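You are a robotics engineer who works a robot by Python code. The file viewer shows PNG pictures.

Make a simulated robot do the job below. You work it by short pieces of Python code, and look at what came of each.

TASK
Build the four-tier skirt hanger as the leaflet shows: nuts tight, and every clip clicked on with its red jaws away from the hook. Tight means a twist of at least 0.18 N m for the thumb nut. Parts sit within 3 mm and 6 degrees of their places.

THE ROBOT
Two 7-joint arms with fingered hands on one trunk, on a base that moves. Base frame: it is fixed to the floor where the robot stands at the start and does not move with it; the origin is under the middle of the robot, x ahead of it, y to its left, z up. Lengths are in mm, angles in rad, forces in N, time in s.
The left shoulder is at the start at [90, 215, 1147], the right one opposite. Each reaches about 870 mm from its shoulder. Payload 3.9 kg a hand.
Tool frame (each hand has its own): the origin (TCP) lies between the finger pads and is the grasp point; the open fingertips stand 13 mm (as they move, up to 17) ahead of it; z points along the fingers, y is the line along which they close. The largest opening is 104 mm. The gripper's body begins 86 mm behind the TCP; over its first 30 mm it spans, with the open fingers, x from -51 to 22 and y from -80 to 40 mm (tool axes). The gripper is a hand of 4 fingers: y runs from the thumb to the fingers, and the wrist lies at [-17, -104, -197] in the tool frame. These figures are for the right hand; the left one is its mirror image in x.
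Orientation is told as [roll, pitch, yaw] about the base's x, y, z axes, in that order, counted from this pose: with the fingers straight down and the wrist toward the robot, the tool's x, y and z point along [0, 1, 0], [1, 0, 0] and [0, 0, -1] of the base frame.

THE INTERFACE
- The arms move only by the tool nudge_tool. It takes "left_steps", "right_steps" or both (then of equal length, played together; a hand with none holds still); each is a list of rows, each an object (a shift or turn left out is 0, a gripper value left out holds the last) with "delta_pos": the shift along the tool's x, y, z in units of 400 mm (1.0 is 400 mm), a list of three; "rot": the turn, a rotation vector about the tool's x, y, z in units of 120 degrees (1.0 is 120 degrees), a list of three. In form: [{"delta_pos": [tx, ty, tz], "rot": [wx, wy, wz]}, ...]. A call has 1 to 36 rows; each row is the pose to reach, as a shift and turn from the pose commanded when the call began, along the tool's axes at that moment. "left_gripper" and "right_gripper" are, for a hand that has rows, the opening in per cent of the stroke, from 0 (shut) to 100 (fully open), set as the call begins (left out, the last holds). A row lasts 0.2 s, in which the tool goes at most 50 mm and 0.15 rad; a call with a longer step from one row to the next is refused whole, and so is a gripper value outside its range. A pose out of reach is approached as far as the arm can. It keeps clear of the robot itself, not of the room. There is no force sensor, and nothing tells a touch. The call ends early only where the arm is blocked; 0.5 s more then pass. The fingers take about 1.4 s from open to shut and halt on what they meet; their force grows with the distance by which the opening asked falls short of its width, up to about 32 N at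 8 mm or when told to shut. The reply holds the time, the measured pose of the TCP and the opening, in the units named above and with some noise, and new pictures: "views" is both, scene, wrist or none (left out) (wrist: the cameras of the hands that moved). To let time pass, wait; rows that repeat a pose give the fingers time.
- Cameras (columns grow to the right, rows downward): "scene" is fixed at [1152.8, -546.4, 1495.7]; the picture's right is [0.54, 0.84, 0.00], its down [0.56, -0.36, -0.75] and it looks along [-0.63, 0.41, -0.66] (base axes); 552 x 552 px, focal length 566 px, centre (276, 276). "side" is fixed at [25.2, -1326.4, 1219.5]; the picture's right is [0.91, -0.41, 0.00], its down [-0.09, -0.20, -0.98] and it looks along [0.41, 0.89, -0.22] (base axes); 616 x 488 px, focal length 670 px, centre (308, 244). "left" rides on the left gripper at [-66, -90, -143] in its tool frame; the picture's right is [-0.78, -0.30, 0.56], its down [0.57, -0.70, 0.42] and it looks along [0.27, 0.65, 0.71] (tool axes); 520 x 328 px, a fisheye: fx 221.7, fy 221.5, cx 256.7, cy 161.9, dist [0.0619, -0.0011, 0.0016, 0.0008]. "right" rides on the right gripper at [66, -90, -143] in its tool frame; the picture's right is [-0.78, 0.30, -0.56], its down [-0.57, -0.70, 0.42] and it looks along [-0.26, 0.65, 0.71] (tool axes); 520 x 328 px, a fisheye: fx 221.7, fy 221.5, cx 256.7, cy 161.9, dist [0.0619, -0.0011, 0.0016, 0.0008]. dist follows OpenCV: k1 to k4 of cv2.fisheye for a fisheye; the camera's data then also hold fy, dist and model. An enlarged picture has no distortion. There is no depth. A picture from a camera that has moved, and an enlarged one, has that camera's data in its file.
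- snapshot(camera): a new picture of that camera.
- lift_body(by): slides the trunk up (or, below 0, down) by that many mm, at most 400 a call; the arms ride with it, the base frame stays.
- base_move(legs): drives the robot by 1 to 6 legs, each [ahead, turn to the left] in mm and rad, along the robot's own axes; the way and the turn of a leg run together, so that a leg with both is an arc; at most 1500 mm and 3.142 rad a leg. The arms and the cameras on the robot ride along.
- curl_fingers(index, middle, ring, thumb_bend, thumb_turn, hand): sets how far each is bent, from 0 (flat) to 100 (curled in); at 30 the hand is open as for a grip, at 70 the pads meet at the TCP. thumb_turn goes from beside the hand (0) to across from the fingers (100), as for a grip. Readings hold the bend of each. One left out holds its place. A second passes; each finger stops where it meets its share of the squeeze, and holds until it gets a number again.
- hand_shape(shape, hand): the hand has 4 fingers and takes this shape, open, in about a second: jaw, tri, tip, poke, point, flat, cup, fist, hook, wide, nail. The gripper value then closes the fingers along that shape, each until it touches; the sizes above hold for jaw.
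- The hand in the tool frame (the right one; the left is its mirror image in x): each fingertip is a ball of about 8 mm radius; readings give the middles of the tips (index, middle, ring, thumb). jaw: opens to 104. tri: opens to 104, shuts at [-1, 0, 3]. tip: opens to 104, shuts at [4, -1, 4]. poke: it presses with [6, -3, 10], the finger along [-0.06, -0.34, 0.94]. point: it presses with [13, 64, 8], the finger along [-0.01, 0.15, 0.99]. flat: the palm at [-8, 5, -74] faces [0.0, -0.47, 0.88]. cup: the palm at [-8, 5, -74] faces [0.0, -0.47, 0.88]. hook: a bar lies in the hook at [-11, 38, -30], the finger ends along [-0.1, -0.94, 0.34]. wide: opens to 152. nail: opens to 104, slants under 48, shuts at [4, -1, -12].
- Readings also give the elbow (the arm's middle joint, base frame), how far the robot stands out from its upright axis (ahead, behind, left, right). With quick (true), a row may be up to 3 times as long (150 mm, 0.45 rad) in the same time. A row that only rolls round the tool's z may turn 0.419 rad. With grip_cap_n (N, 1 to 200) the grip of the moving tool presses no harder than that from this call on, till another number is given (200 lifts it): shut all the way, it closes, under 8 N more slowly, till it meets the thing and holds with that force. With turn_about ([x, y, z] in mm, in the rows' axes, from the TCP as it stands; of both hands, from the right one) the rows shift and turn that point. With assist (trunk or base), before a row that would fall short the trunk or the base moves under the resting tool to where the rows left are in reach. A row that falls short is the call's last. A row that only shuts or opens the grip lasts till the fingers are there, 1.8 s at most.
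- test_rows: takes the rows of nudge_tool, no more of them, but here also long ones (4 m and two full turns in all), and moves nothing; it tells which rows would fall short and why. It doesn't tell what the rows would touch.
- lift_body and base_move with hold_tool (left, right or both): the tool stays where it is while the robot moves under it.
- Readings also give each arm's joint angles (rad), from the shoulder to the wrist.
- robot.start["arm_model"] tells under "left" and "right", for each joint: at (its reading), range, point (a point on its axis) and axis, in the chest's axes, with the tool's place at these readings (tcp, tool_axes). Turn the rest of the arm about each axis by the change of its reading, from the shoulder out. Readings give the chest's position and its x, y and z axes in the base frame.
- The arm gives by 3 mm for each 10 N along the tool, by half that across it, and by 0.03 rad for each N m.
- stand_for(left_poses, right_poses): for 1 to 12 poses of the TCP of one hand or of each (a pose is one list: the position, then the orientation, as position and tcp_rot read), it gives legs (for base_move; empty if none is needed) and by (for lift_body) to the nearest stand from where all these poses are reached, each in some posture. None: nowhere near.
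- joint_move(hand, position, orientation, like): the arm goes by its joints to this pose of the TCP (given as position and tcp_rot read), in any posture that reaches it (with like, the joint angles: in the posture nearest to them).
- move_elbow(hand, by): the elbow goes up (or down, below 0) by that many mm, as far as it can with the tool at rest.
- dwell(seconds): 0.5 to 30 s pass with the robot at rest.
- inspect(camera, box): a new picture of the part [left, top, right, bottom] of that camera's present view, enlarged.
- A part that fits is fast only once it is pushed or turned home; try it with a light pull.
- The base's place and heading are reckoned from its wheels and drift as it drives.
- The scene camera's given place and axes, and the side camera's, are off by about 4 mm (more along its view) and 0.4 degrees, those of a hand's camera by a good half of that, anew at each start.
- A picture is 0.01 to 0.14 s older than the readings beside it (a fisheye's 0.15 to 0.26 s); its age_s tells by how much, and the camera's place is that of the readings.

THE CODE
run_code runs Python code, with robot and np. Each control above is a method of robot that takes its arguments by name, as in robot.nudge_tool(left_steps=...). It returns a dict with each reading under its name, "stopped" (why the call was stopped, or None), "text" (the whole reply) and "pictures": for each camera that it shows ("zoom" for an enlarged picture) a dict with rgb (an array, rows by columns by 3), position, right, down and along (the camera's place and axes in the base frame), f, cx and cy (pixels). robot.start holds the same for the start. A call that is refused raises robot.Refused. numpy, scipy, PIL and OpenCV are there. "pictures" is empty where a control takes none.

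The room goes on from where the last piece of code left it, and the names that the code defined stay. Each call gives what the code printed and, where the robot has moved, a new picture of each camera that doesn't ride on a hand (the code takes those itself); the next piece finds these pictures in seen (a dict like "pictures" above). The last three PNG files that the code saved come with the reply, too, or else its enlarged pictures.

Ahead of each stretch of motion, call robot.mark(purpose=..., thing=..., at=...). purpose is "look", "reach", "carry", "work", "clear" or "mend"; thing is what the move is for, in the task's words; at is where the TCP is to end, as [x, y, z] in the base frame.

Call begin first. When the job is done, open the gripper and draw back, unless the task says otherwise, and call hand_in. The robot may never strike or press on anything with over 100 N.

Request:
begin()

```text
The code runs in /workdir/runs/start0.
time: 0.0
left_position: [539.4, -90.2, 1143.5]
left_tcp_rot: [0.0, 0.001, 0.001]
left_opening: 103.6
left_shape: jaw
left_bend: [30.0, 30.0, 30.0, 30.0, 98.0]
left_fingertips: [[-11.5, 59.2, 2.7], [10.4, 60.0, 4.3], [35.5, 59.3, -0.1], [-0.5, -60.1, 0.7]]
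left_joint angles: [1.848, 0.613, -1.059, 1.396, -1.878, 1.665, -2.009]
left_elbow: [358.9, 250.8, 1254.4]
right_position: [391.0, -464.7, 1112.8]
right_tcp_rot: [-0.002, 0.001, 0.0]
right_opening: 103.4
right_shape: jaw
right_bend: [30.0, 30.0, 30.0, 30.0, 98.0]
right_fingertips: [[11.8, 58.7, 2.8], [-11.0, 60.0, 4.3], [-34.8, 58.3, -0.3], [0.4, -60.3, 0.9]]
right_joint angles: [-0.288, 1.26, 1.019, 2.225, 1.524, -1.721, 0.337]
right_elbow: [41.0, -504.0, 1059.0]
trunk travel left (down, up): [-575.0, 365.0]
robot x, y, heading: [0.4, 0.5, -0.001]
stands out: [617.0, 235.0, 320.0, 570.0]
chest position: [0.9, 0.1, 1122.1]
chest axes: [[1.0, 0.0, -0.0002], [0.0, 1.0, 0.0002], [0.0002, -0.0002, 1.0]]
at 0 s; pictures: scene, side
```

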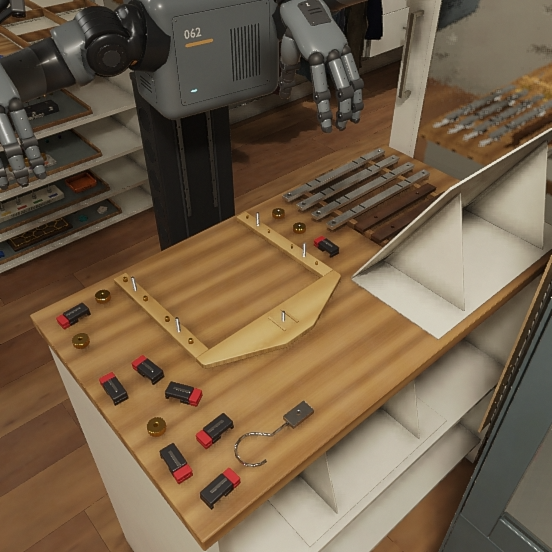

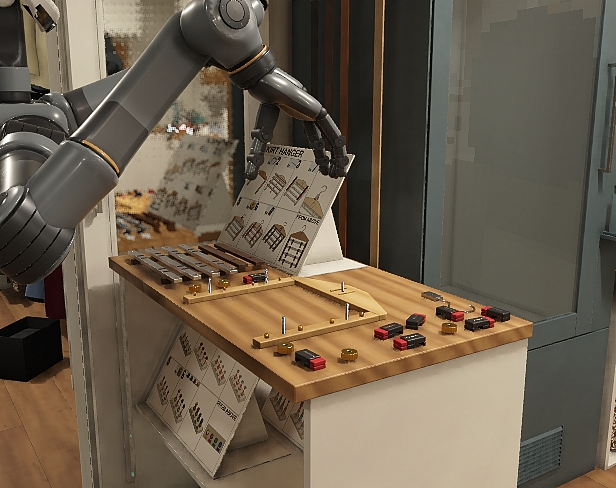

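```python
from PIL import Image
import cv2
print(robot.start.keys())
print(robot.start['arm_model'])
def save(p,name,scale=1):
    im=Image.fromarray(p['rgb'].astype(np.uint8))
    if scale!=1: im=im.resize((int(im.width*scale),int(im.height*scale)),Image.LANCZOS)
    im.save(name)
r=robot.inspect(camera='side',box=[210,135,360,285])
print(r['text'])
p=r['pictures']['zoom']; print({k:v for k,v in p.items() if k!='rgb'},p['rgb'].shape)
save(p,'a.png')
r=robot.snapshot(camera='left'); save(r['pictures']['left'],'b.png',2);print({k:v for k,v in r['pictures']['left'].items() if k!='rgb'})
r=robot.snapshot(camera='right'); save(r['pictures']['right'],'c.png',2)
```

```text
dict_keys(['stopped', 'text', 'time', 'left_position', 'left_tcp_rot', 'left_opening', 'left_shape', 'left_bend', 'left_fingertips', 'left_joint angles', 'left_elbow', 'right_position', 'right_tcp_rot', 'right_opening', 'right_shape', 'right_bend', 'right_fingertips', 'right_joint angles', 'right_elbow', 'trunk travel left (down, up)', 'robot x, y, heading', 'stands out', 'chest position', 'chest axes', 'pictures', 'arm_model'])
{'left': {'at': [1.84813, 0.61226, -1.05924, 1.39644, -1.8778, 1.66522, -2.0087], 'range': [[-1.15192, 2.96706], [-0.40143, 2.56563], [-2.56563, 2.56563], [0.03491, 2.51327], [-2.86234, 2.86234], [-2.00713, 2.00713], [-3.00197, 3.00197]], 'point': [[69.8, 153.7, 0.1], [89.6, 215.5, 25.0], [169.0, 234.3, 54.5], [357.9, 249.7, 131.5], [414.7, 162.7, 176.0], [435.3, -72.4, 218.8], [468.4, -72.3, 174.9]], 'axis': [[0.0, -0.9554, -0.2954], [-0.2739, -0.2841, 0.9189], [-0.9152, -0.2166, -0.3397], [0.3835, -0.2095, -0.8995], [-0.2806, 0.9015, -0.3295], [0.7229, 0.4243, 0.5454], [-0.6022, -0.0001, 0.7983]], 'slides': [False, False, False, False, False, False, False], 'tcp': [539.8, -89.1,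 22.3], 'tool_axes': [[-0.0003, 1.0, -0.0001], [1.0, 0.0003, 0.0005], [0.0005, -0.0001, -1.0]]}, 'right': {'at': [-0.28798, 1.25943, 1.01927, 2.22495, 1.52332, -1.72124, 0.33615], 'range': [[-1.15192, 2.96706], [-0.40143, 2.56563], [-2.56563, 2.56563], [0.03491, 2.51327], [-2.86234, 2.86234], [-2.00713, 2.00713], [-3.00197, 3.00197]], 'point': [[69.8, -153.3, 0.1], [64.0, -222.6, 0.9], [49.9, -304.6, -23.7], [37.7, -505.2, -62.0], [118.0, -497.6, 17.3], [286.1, -480.1, 187.4], [319.2, -480.1, 143.5]], 'axis': [[0.0, -0.9553, 0.2957], [-0.9588, 0.084, 0.2712], [-0.163, -0.945, -0.2836], [-0.6948, -0.0941, 0.713], [0.6551, 0.3263, 0.6814], [0.2635, -0.944, 0.1987], [0.6019, -0.0001, -0.7985]], 'slides': [False, False, False, False, False, False, False], 'tcp': [390.5, -463.3, -9.1], 'tool_axes': [[-0.0001, 1.0, -0.0002], [1.0, 0.0001, 0.0002], [0.0002, -0.0002, -1.0]]}}
3.25 times; it has an f, cx and cy of its own
{'position': array([   25.2, -1326.4,  1219.5]), 'right': array([ 0.9098, -0.4149,  0.    ]), 'down': array([-0.0902, -0.1979, -0.9761]), 'along': array([ 0.405 ,  0.8881, -0.2175]), 'f': 2181.0, 'cx': 382.8, 'cy': 354.6, 'age_s': 0.067} (488, 616, 3)
{'position': array([ 449.3, -156.5, 1287.4]), 'right': array([-0.2963, -0.775 , -0.5583]), 'down': array([-0.7015,  0.5732, -0.4234]), 'along': array([ 0.6482,  0.2661, -0.7135]), 'f': 221.7, 'cx': 256.7, 'cy': 161.9, 'fy': 221.5, 'dist': array([ 0.0619, -0.0011,  0.0016,  0.0008]), 'model': 'fisheye', 'age_s': 0.182}
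at 0 s; pictures: a.png, b.png, c.png
```

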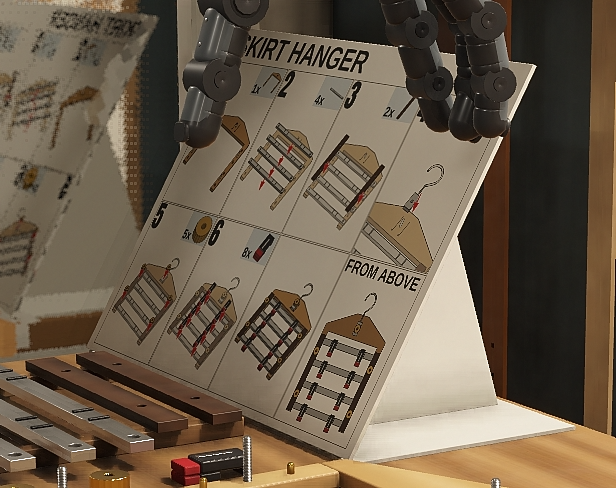

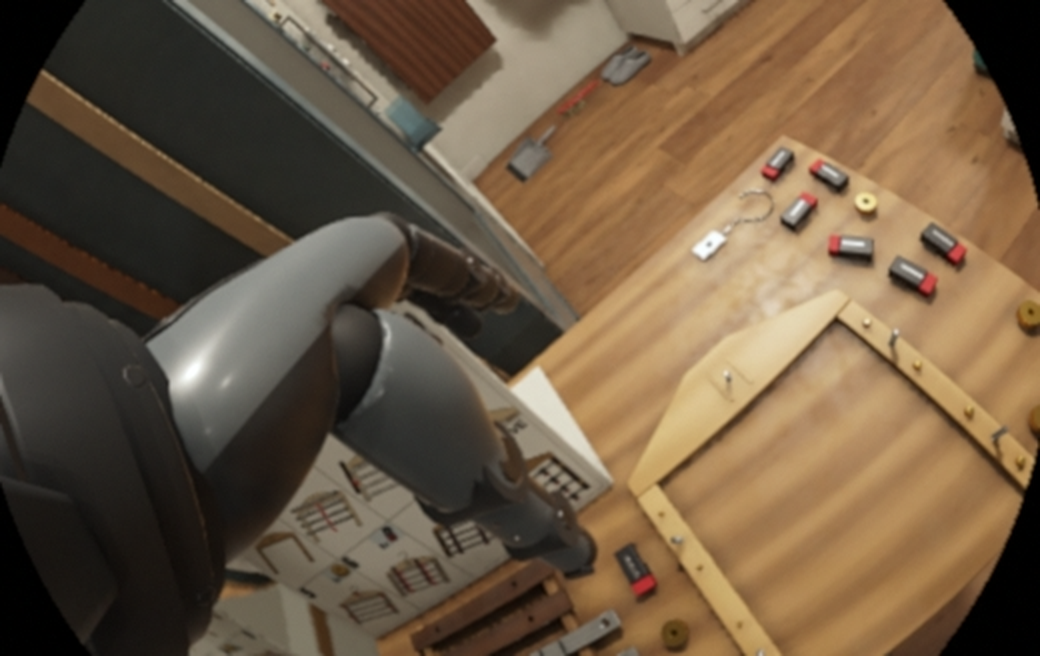

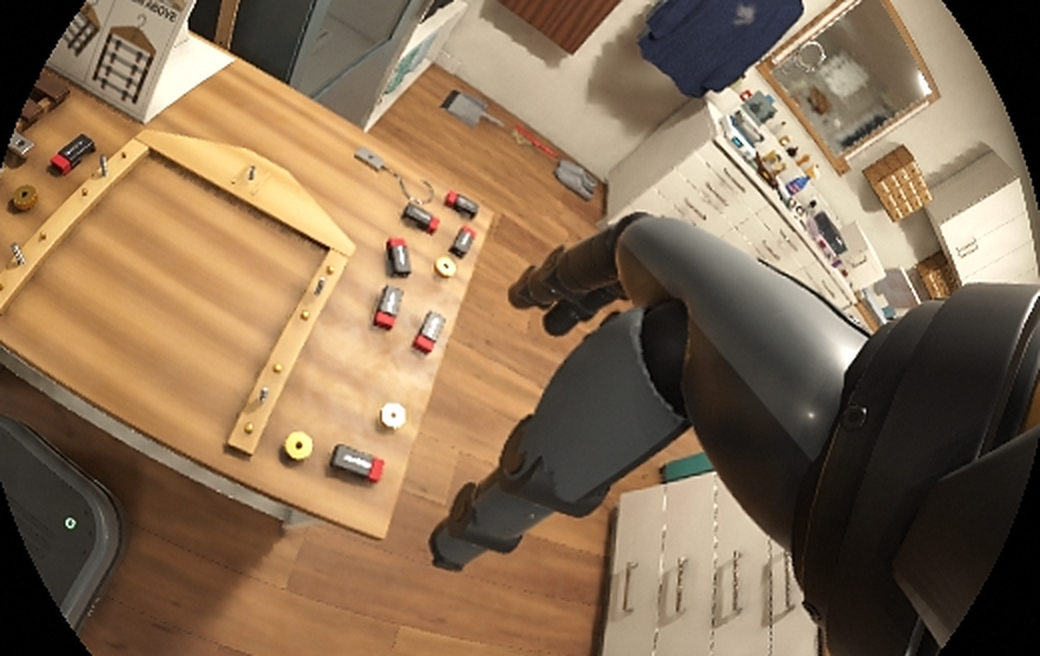

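```python
def zoom(cam,box,name=None):
    r=robot.inspect(camera=cam,box=box)
    p=r['pictures']['zoom']
    if name: save(p,name,1.6)
    return p
zoom('side',[228,160,310,225],'a.png')
zoom('side',[215,200,297,265],'b.png')
zoom('side',[262,205,344,280],'c.png')
```

```text
at 0 s; pictures: a.png, b.png, c.png
```

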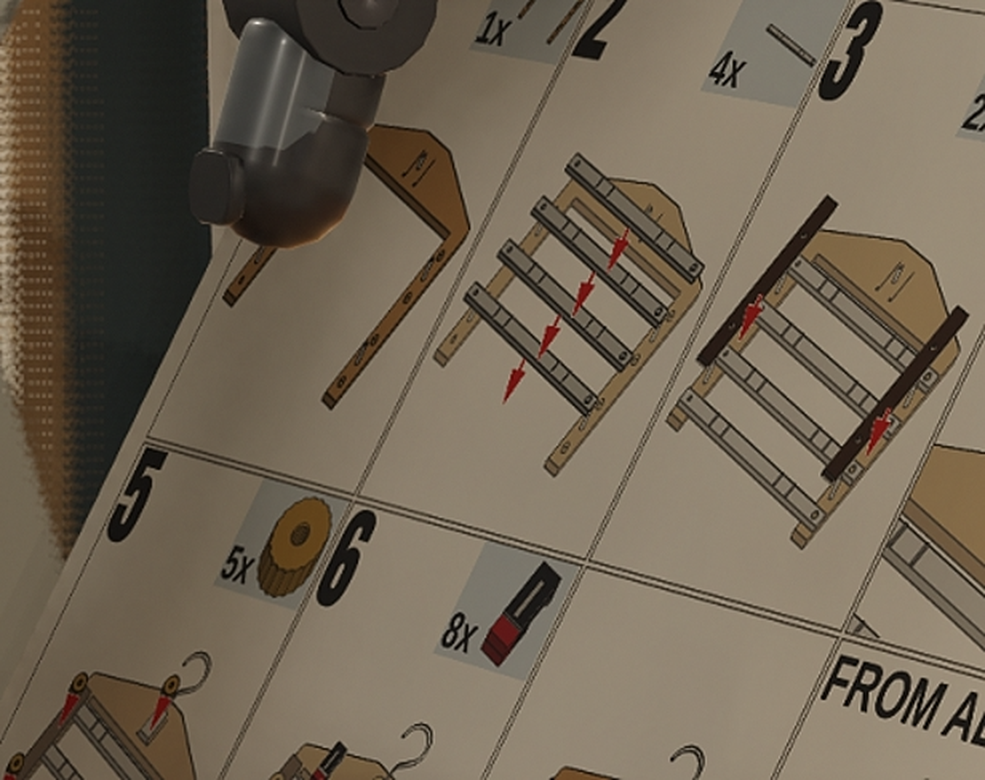

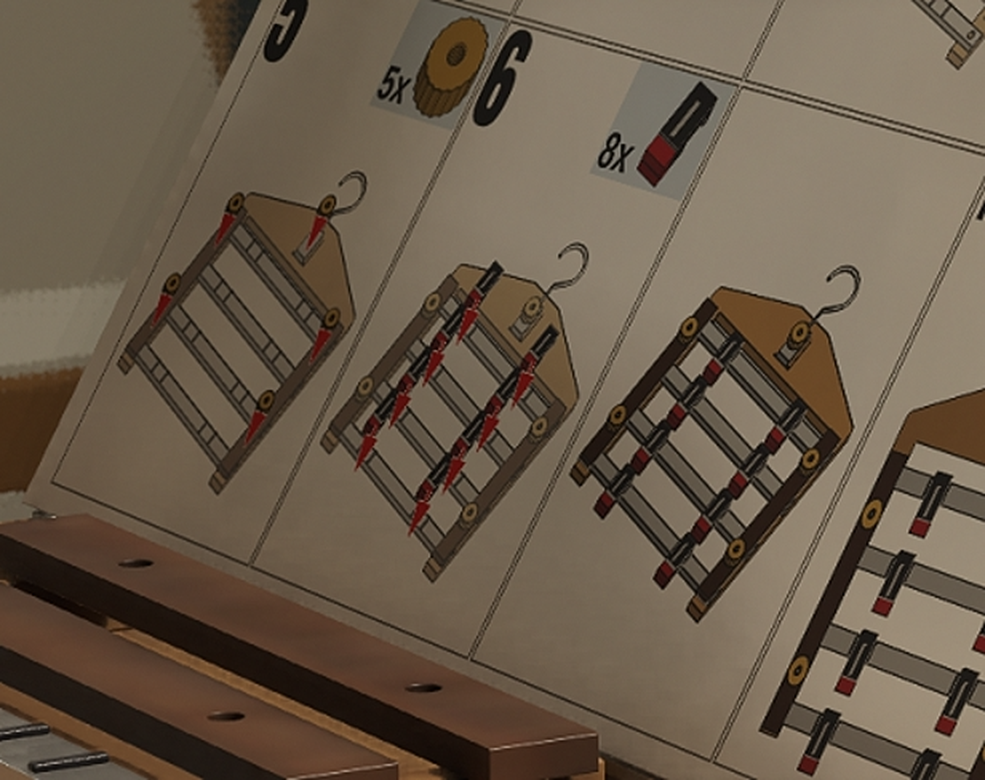

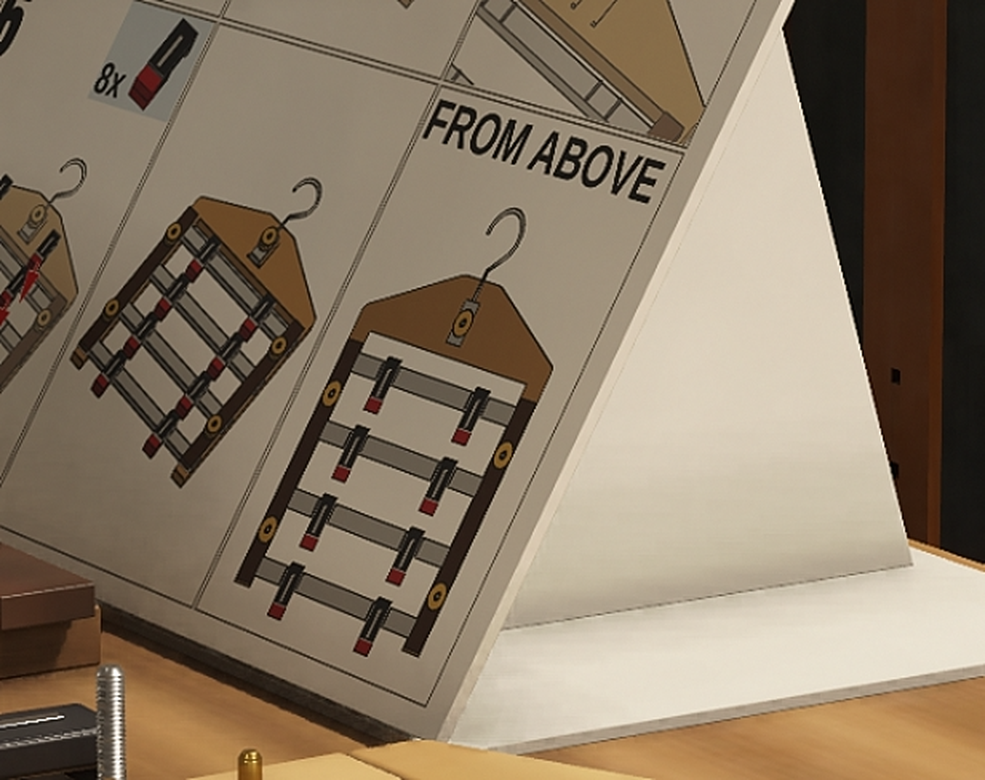

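```python
zoom('side',[280,160,350,225],'a.png')
zoom('scene',[265,135,450,270],'b.png')
zoom('scene',[100,195,350,380],'c.png')
```

```text
at 0 s; pictures: a.png, b.png, c.png
```

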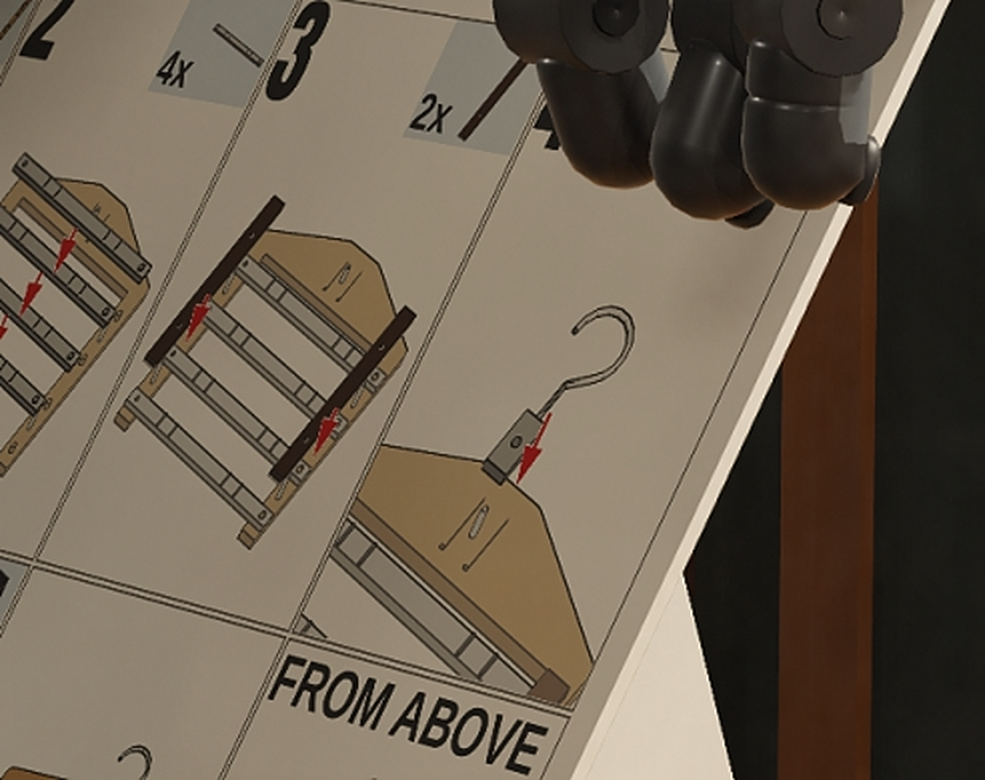

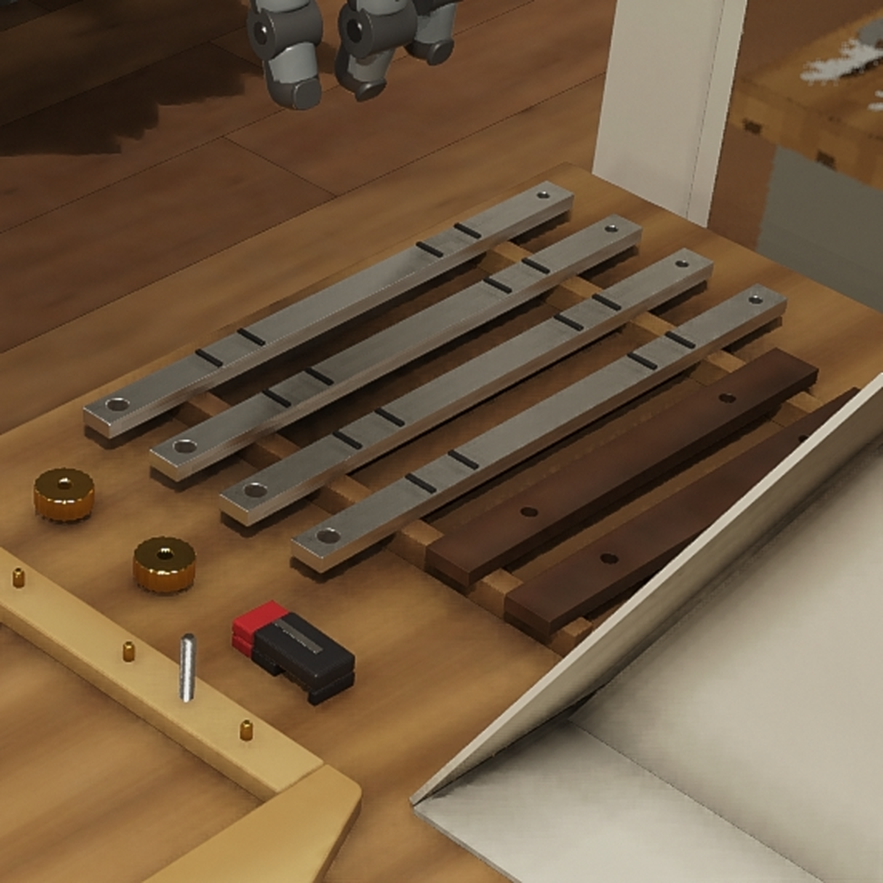

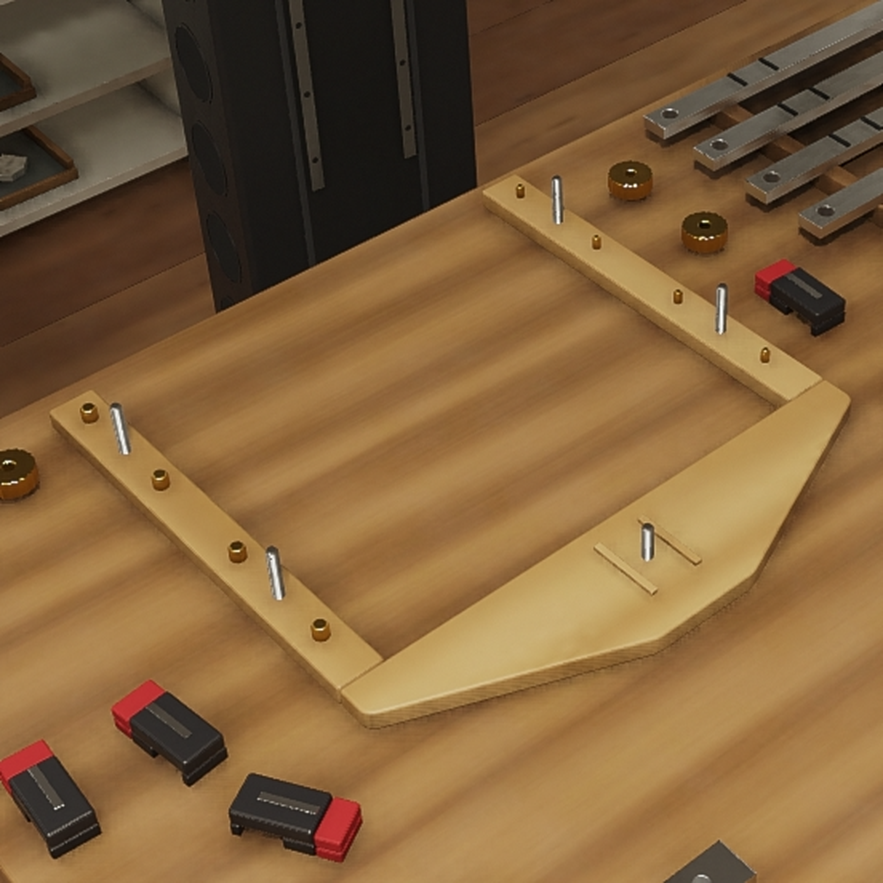

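```python
zoom('scene',[140,385,325,520],'a.png')
zoom('side',[370,275,520,360],'b.png')
zoom('side',[115,230,290,310],'c.png')
```

```text
at 0 s; pictures: a.png, b.png, c.png
```

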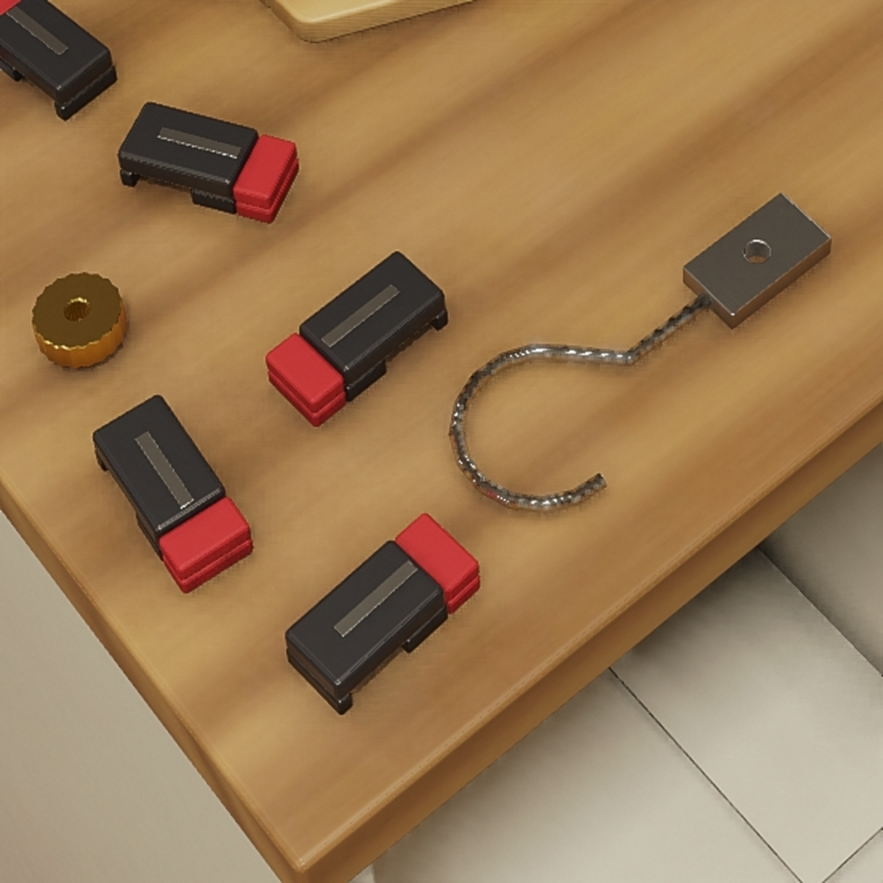

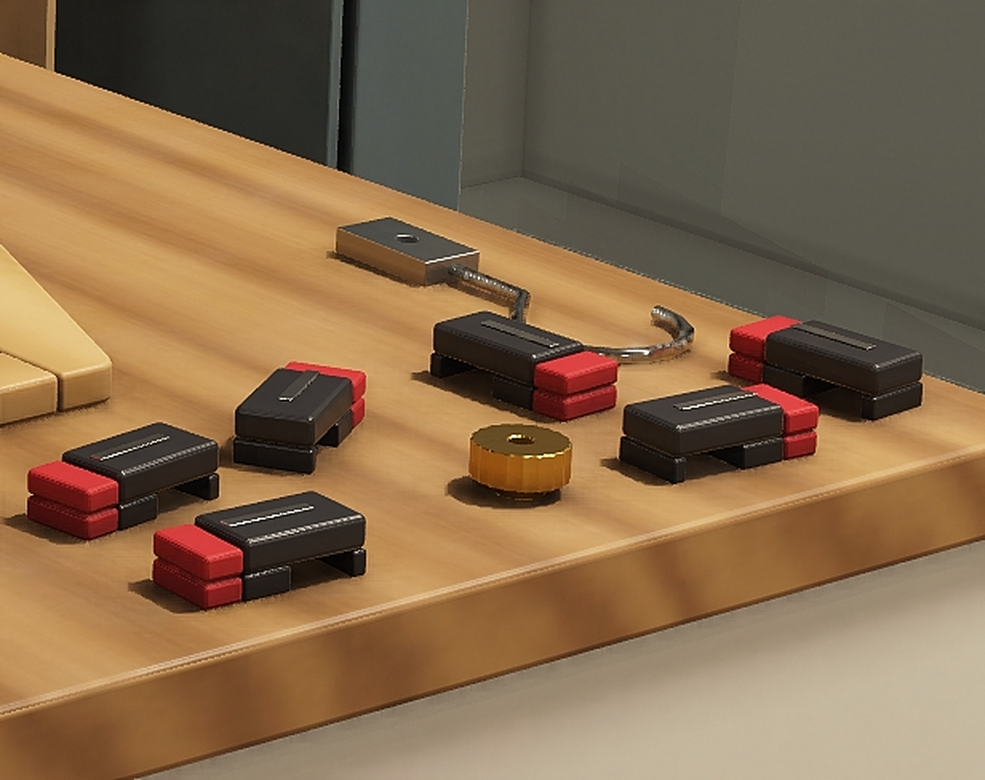

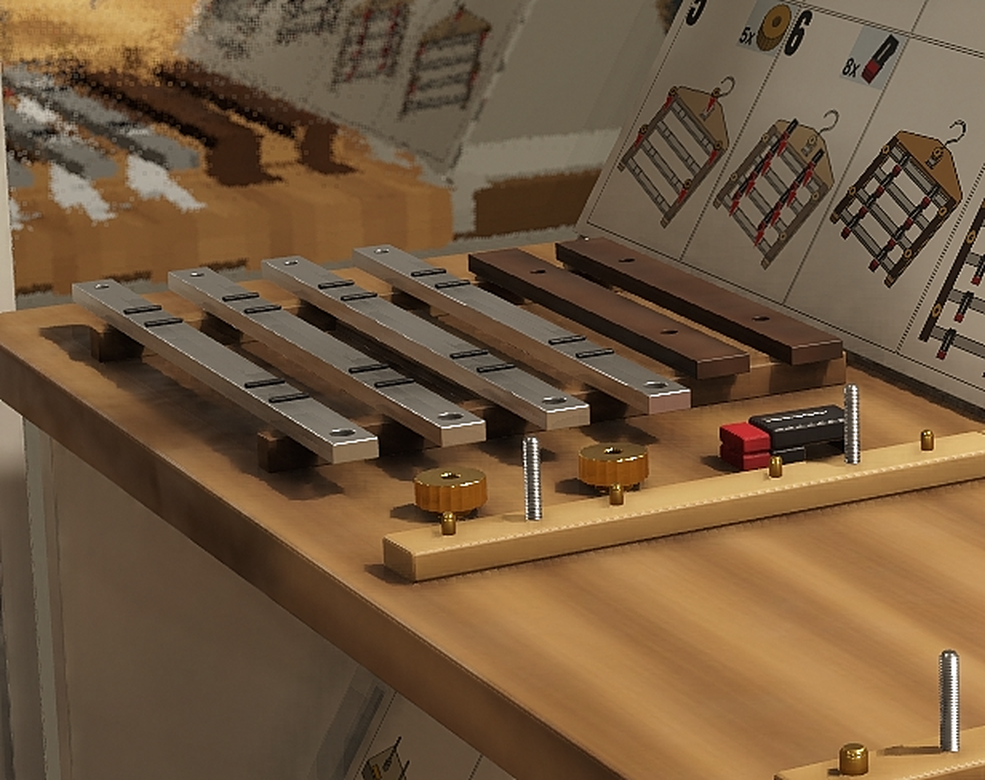

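```python
from scipy.spatial.transform import Rotation as Rot
from scipy.optimize import least_squares
from PIL import ImageDraw
np.set_printoptions(precision=2,suppress=True,linewidth=160)
PICS={}
def zoomk(key,cam,box,name=None,scale=1.6):
    r=robot.inspect(camera=cam,box=[float(b) for b in box])
    p=dict(r['pictures']['zoom']); p['cam']=cam; p['scale']=scale
    PICS[key]=p
    if name: save(p,name,scale)
    return p
def camR(p): 
    R=np.array([p['right'],p['down'],p['along']],float)
    u,s,vt=np.linalg.svd(R); return u@vt
for cam in ['scene','side']:
    p=robot.snapshot(camera=cam)['pictures'][cam]
    print({k:(v.tolist() if hasattr(v,'tolist') else v) for k,v in p.items() if k!='rgb'})
p=zoomk('s1','scene',[110,262,215,367],'a.png'); print(p['f'],p['cx'],p['cy'],p['rgb'].shape)
p=zoomk('s2','scene',[230,200,335,305],'b.png'); print(p['f'],p['cx'],p['cy'])
p=zoomk('d1','side',[245,270,390,360],'c.png'); print(p['f'],p['cx'],p['cy'])
```

```text
{'position': [1152.8, -546.4, 1495.7], 'right': [0.5417, 0.8406, 0.0], 'down': [0.5561, -0.3583, -0.7499], 'along': [-0.6304, 0.4062, -0.6615], 'f': 565.5, 'cx': 276.0, 'cy': 276.0, 'age_s': 0.064}
{'position': [25.2, -1326.4, 1219.5], 'right': [0.9098, -0.4149, 0.0], 'down': [-0.0902, -0.1979, -0.9761], 'along': [0.405, 0.8881, -0.2175], 'f': 670.4, 'cx': 308.0, 'cy': 244.0, 'age_s': 0.067}
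2973.0 872.7 73.6 (552, 552, 3)
2973.0 241.8 399.5
2848.0 267.6 -57.6
at 0 s; pictures: a.png, b.png, c.png
```

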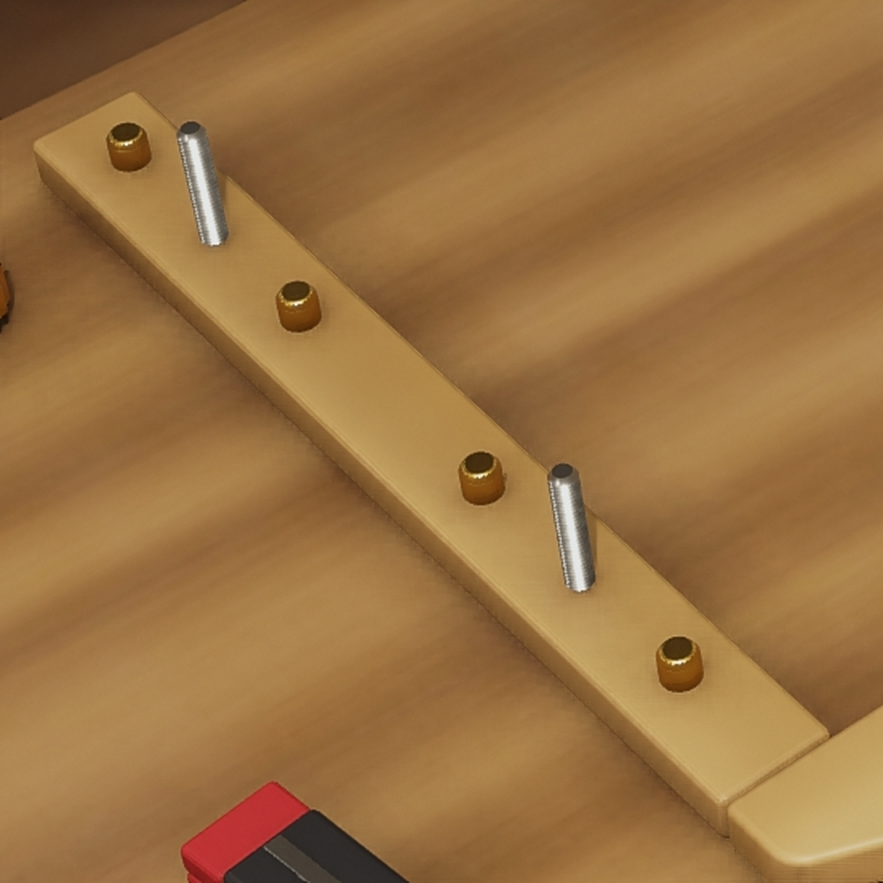

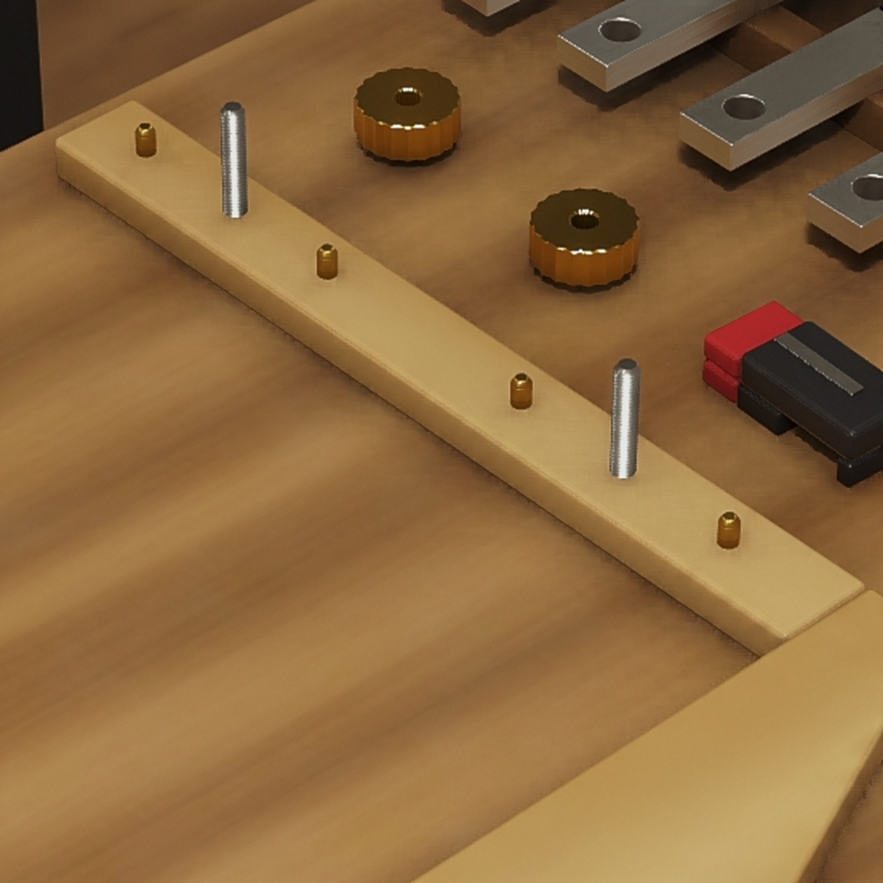

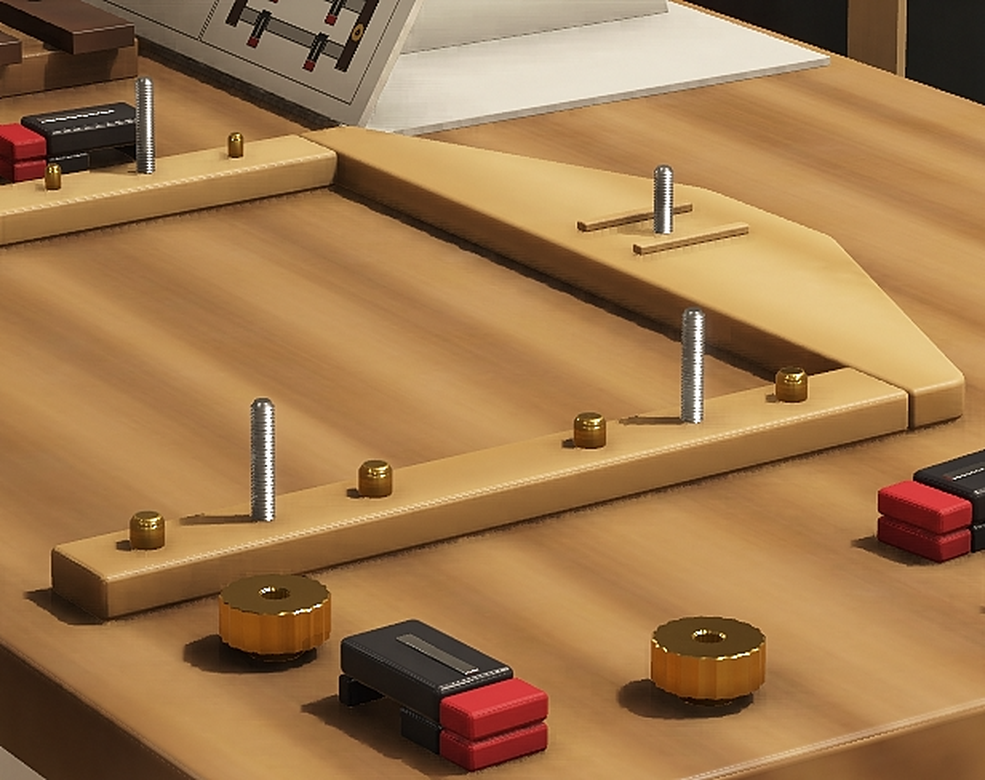

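```python
p=zoomk('d2','side',[175,240,285,310],'a.png'); print(p['f'],p['cx'],p['cy'])
p=zoomk('s3','scene',[275,170,380,275],'b.png'); print(p['f'],p['cx'],p['cy'])
p=zoomk('s4','scene',[345,140,445,240],'c.png'); print(p['f'],p['cx'],p['cy'])
```

```text
3754.2 744.8 70.4
2973.0 5.3 557.3
3121.6 -380.9 750.7
at 0 s; pictures: a.png, b.png, c.png
```

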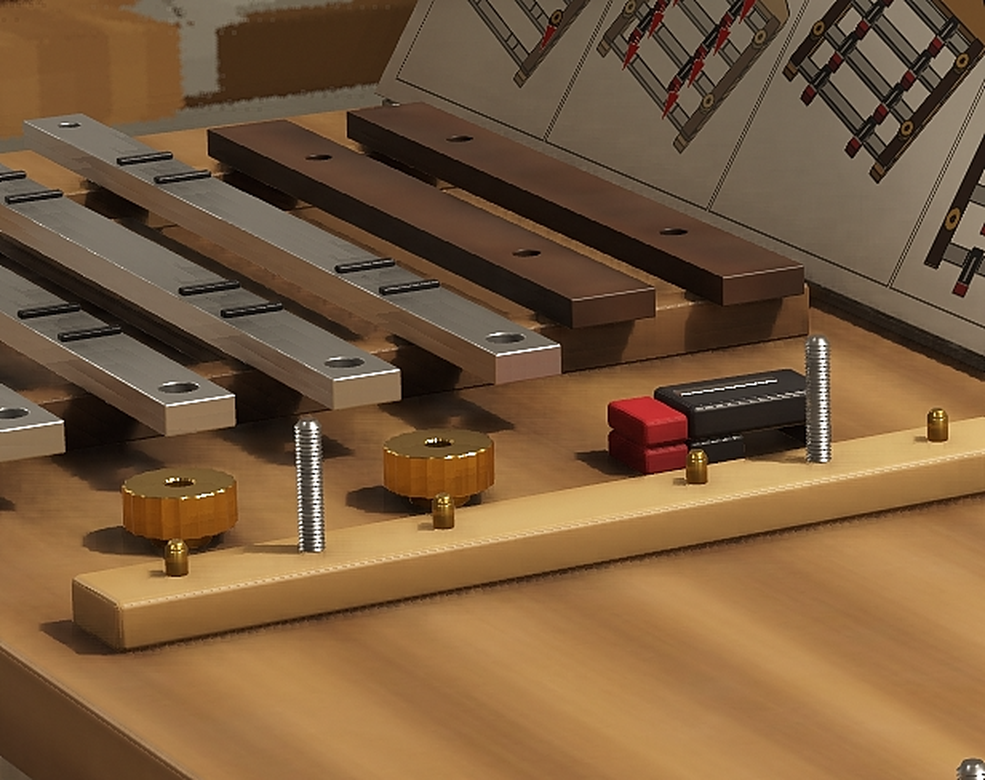

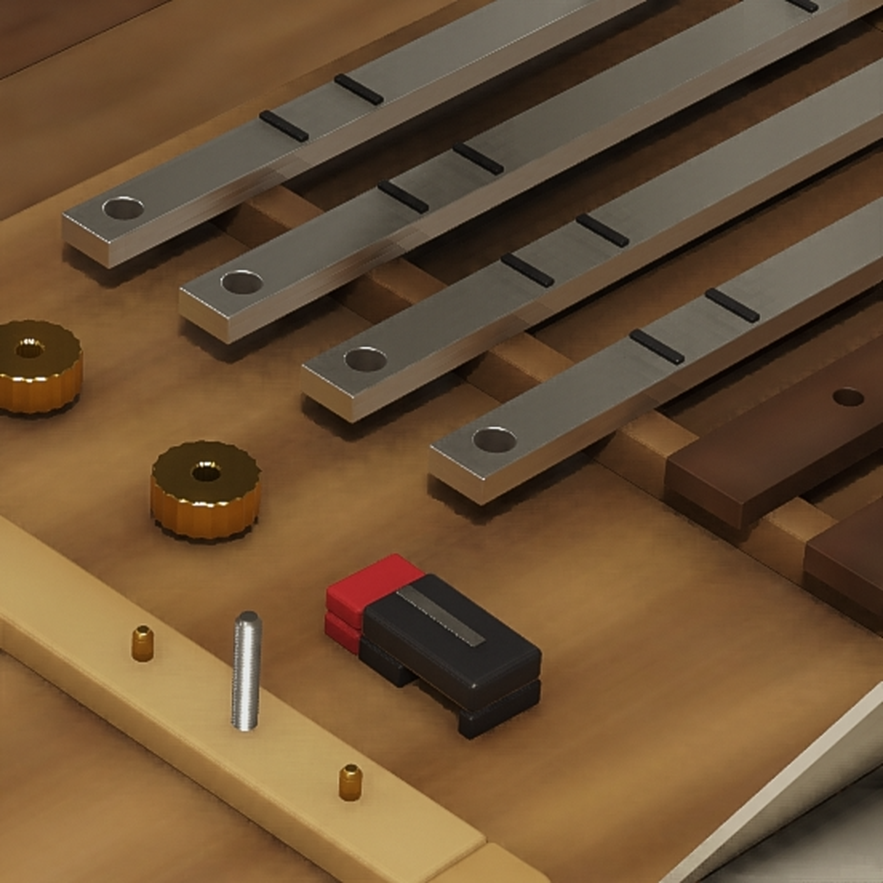

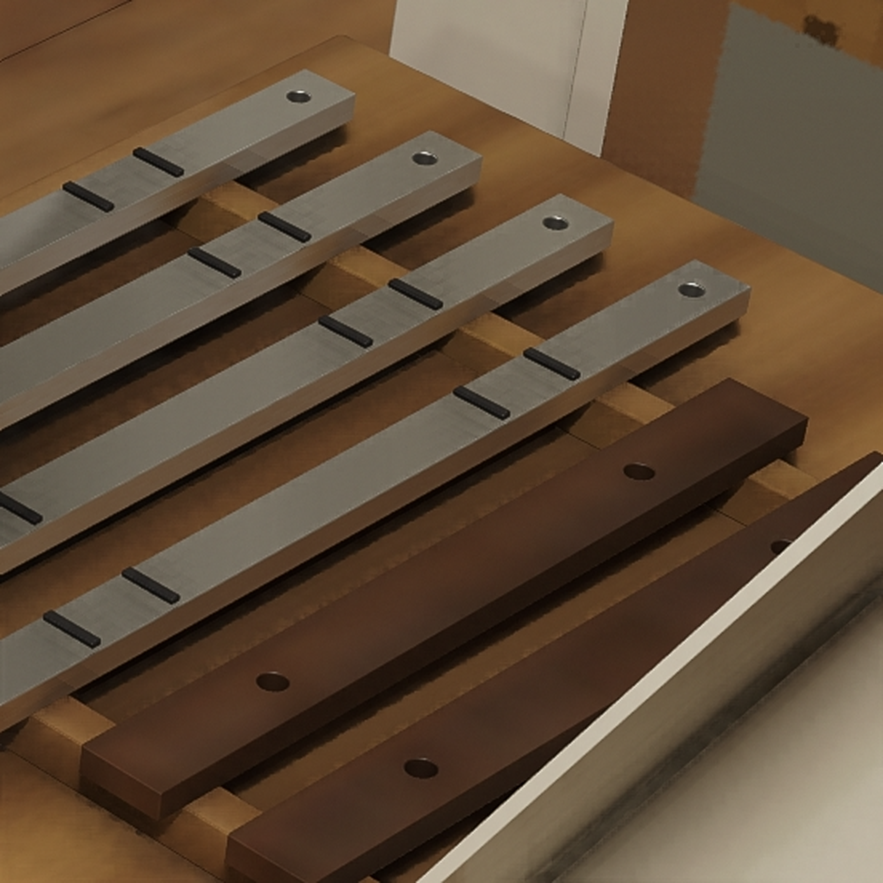

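```python
p=zoomk('d3','side',[122,228,232,298],'a.png'); print(p['f'],p['cx'],p['cy'])
p=zoomk('s5','scene',[245,265,345,365],'b.png'); print(p['f'],p['cx'],p['cy'])
p=zoomk('s6','scene',[30,270,130,370],'c.png'); print(p['f'],p['cx'],p['cy'])
```

```text
3754.2 1041.6 137.6
3121.6 171.1 60.7
3121.6 1357.9 33.1
at 0 s; pictures: a.png, b.png, c.png
```

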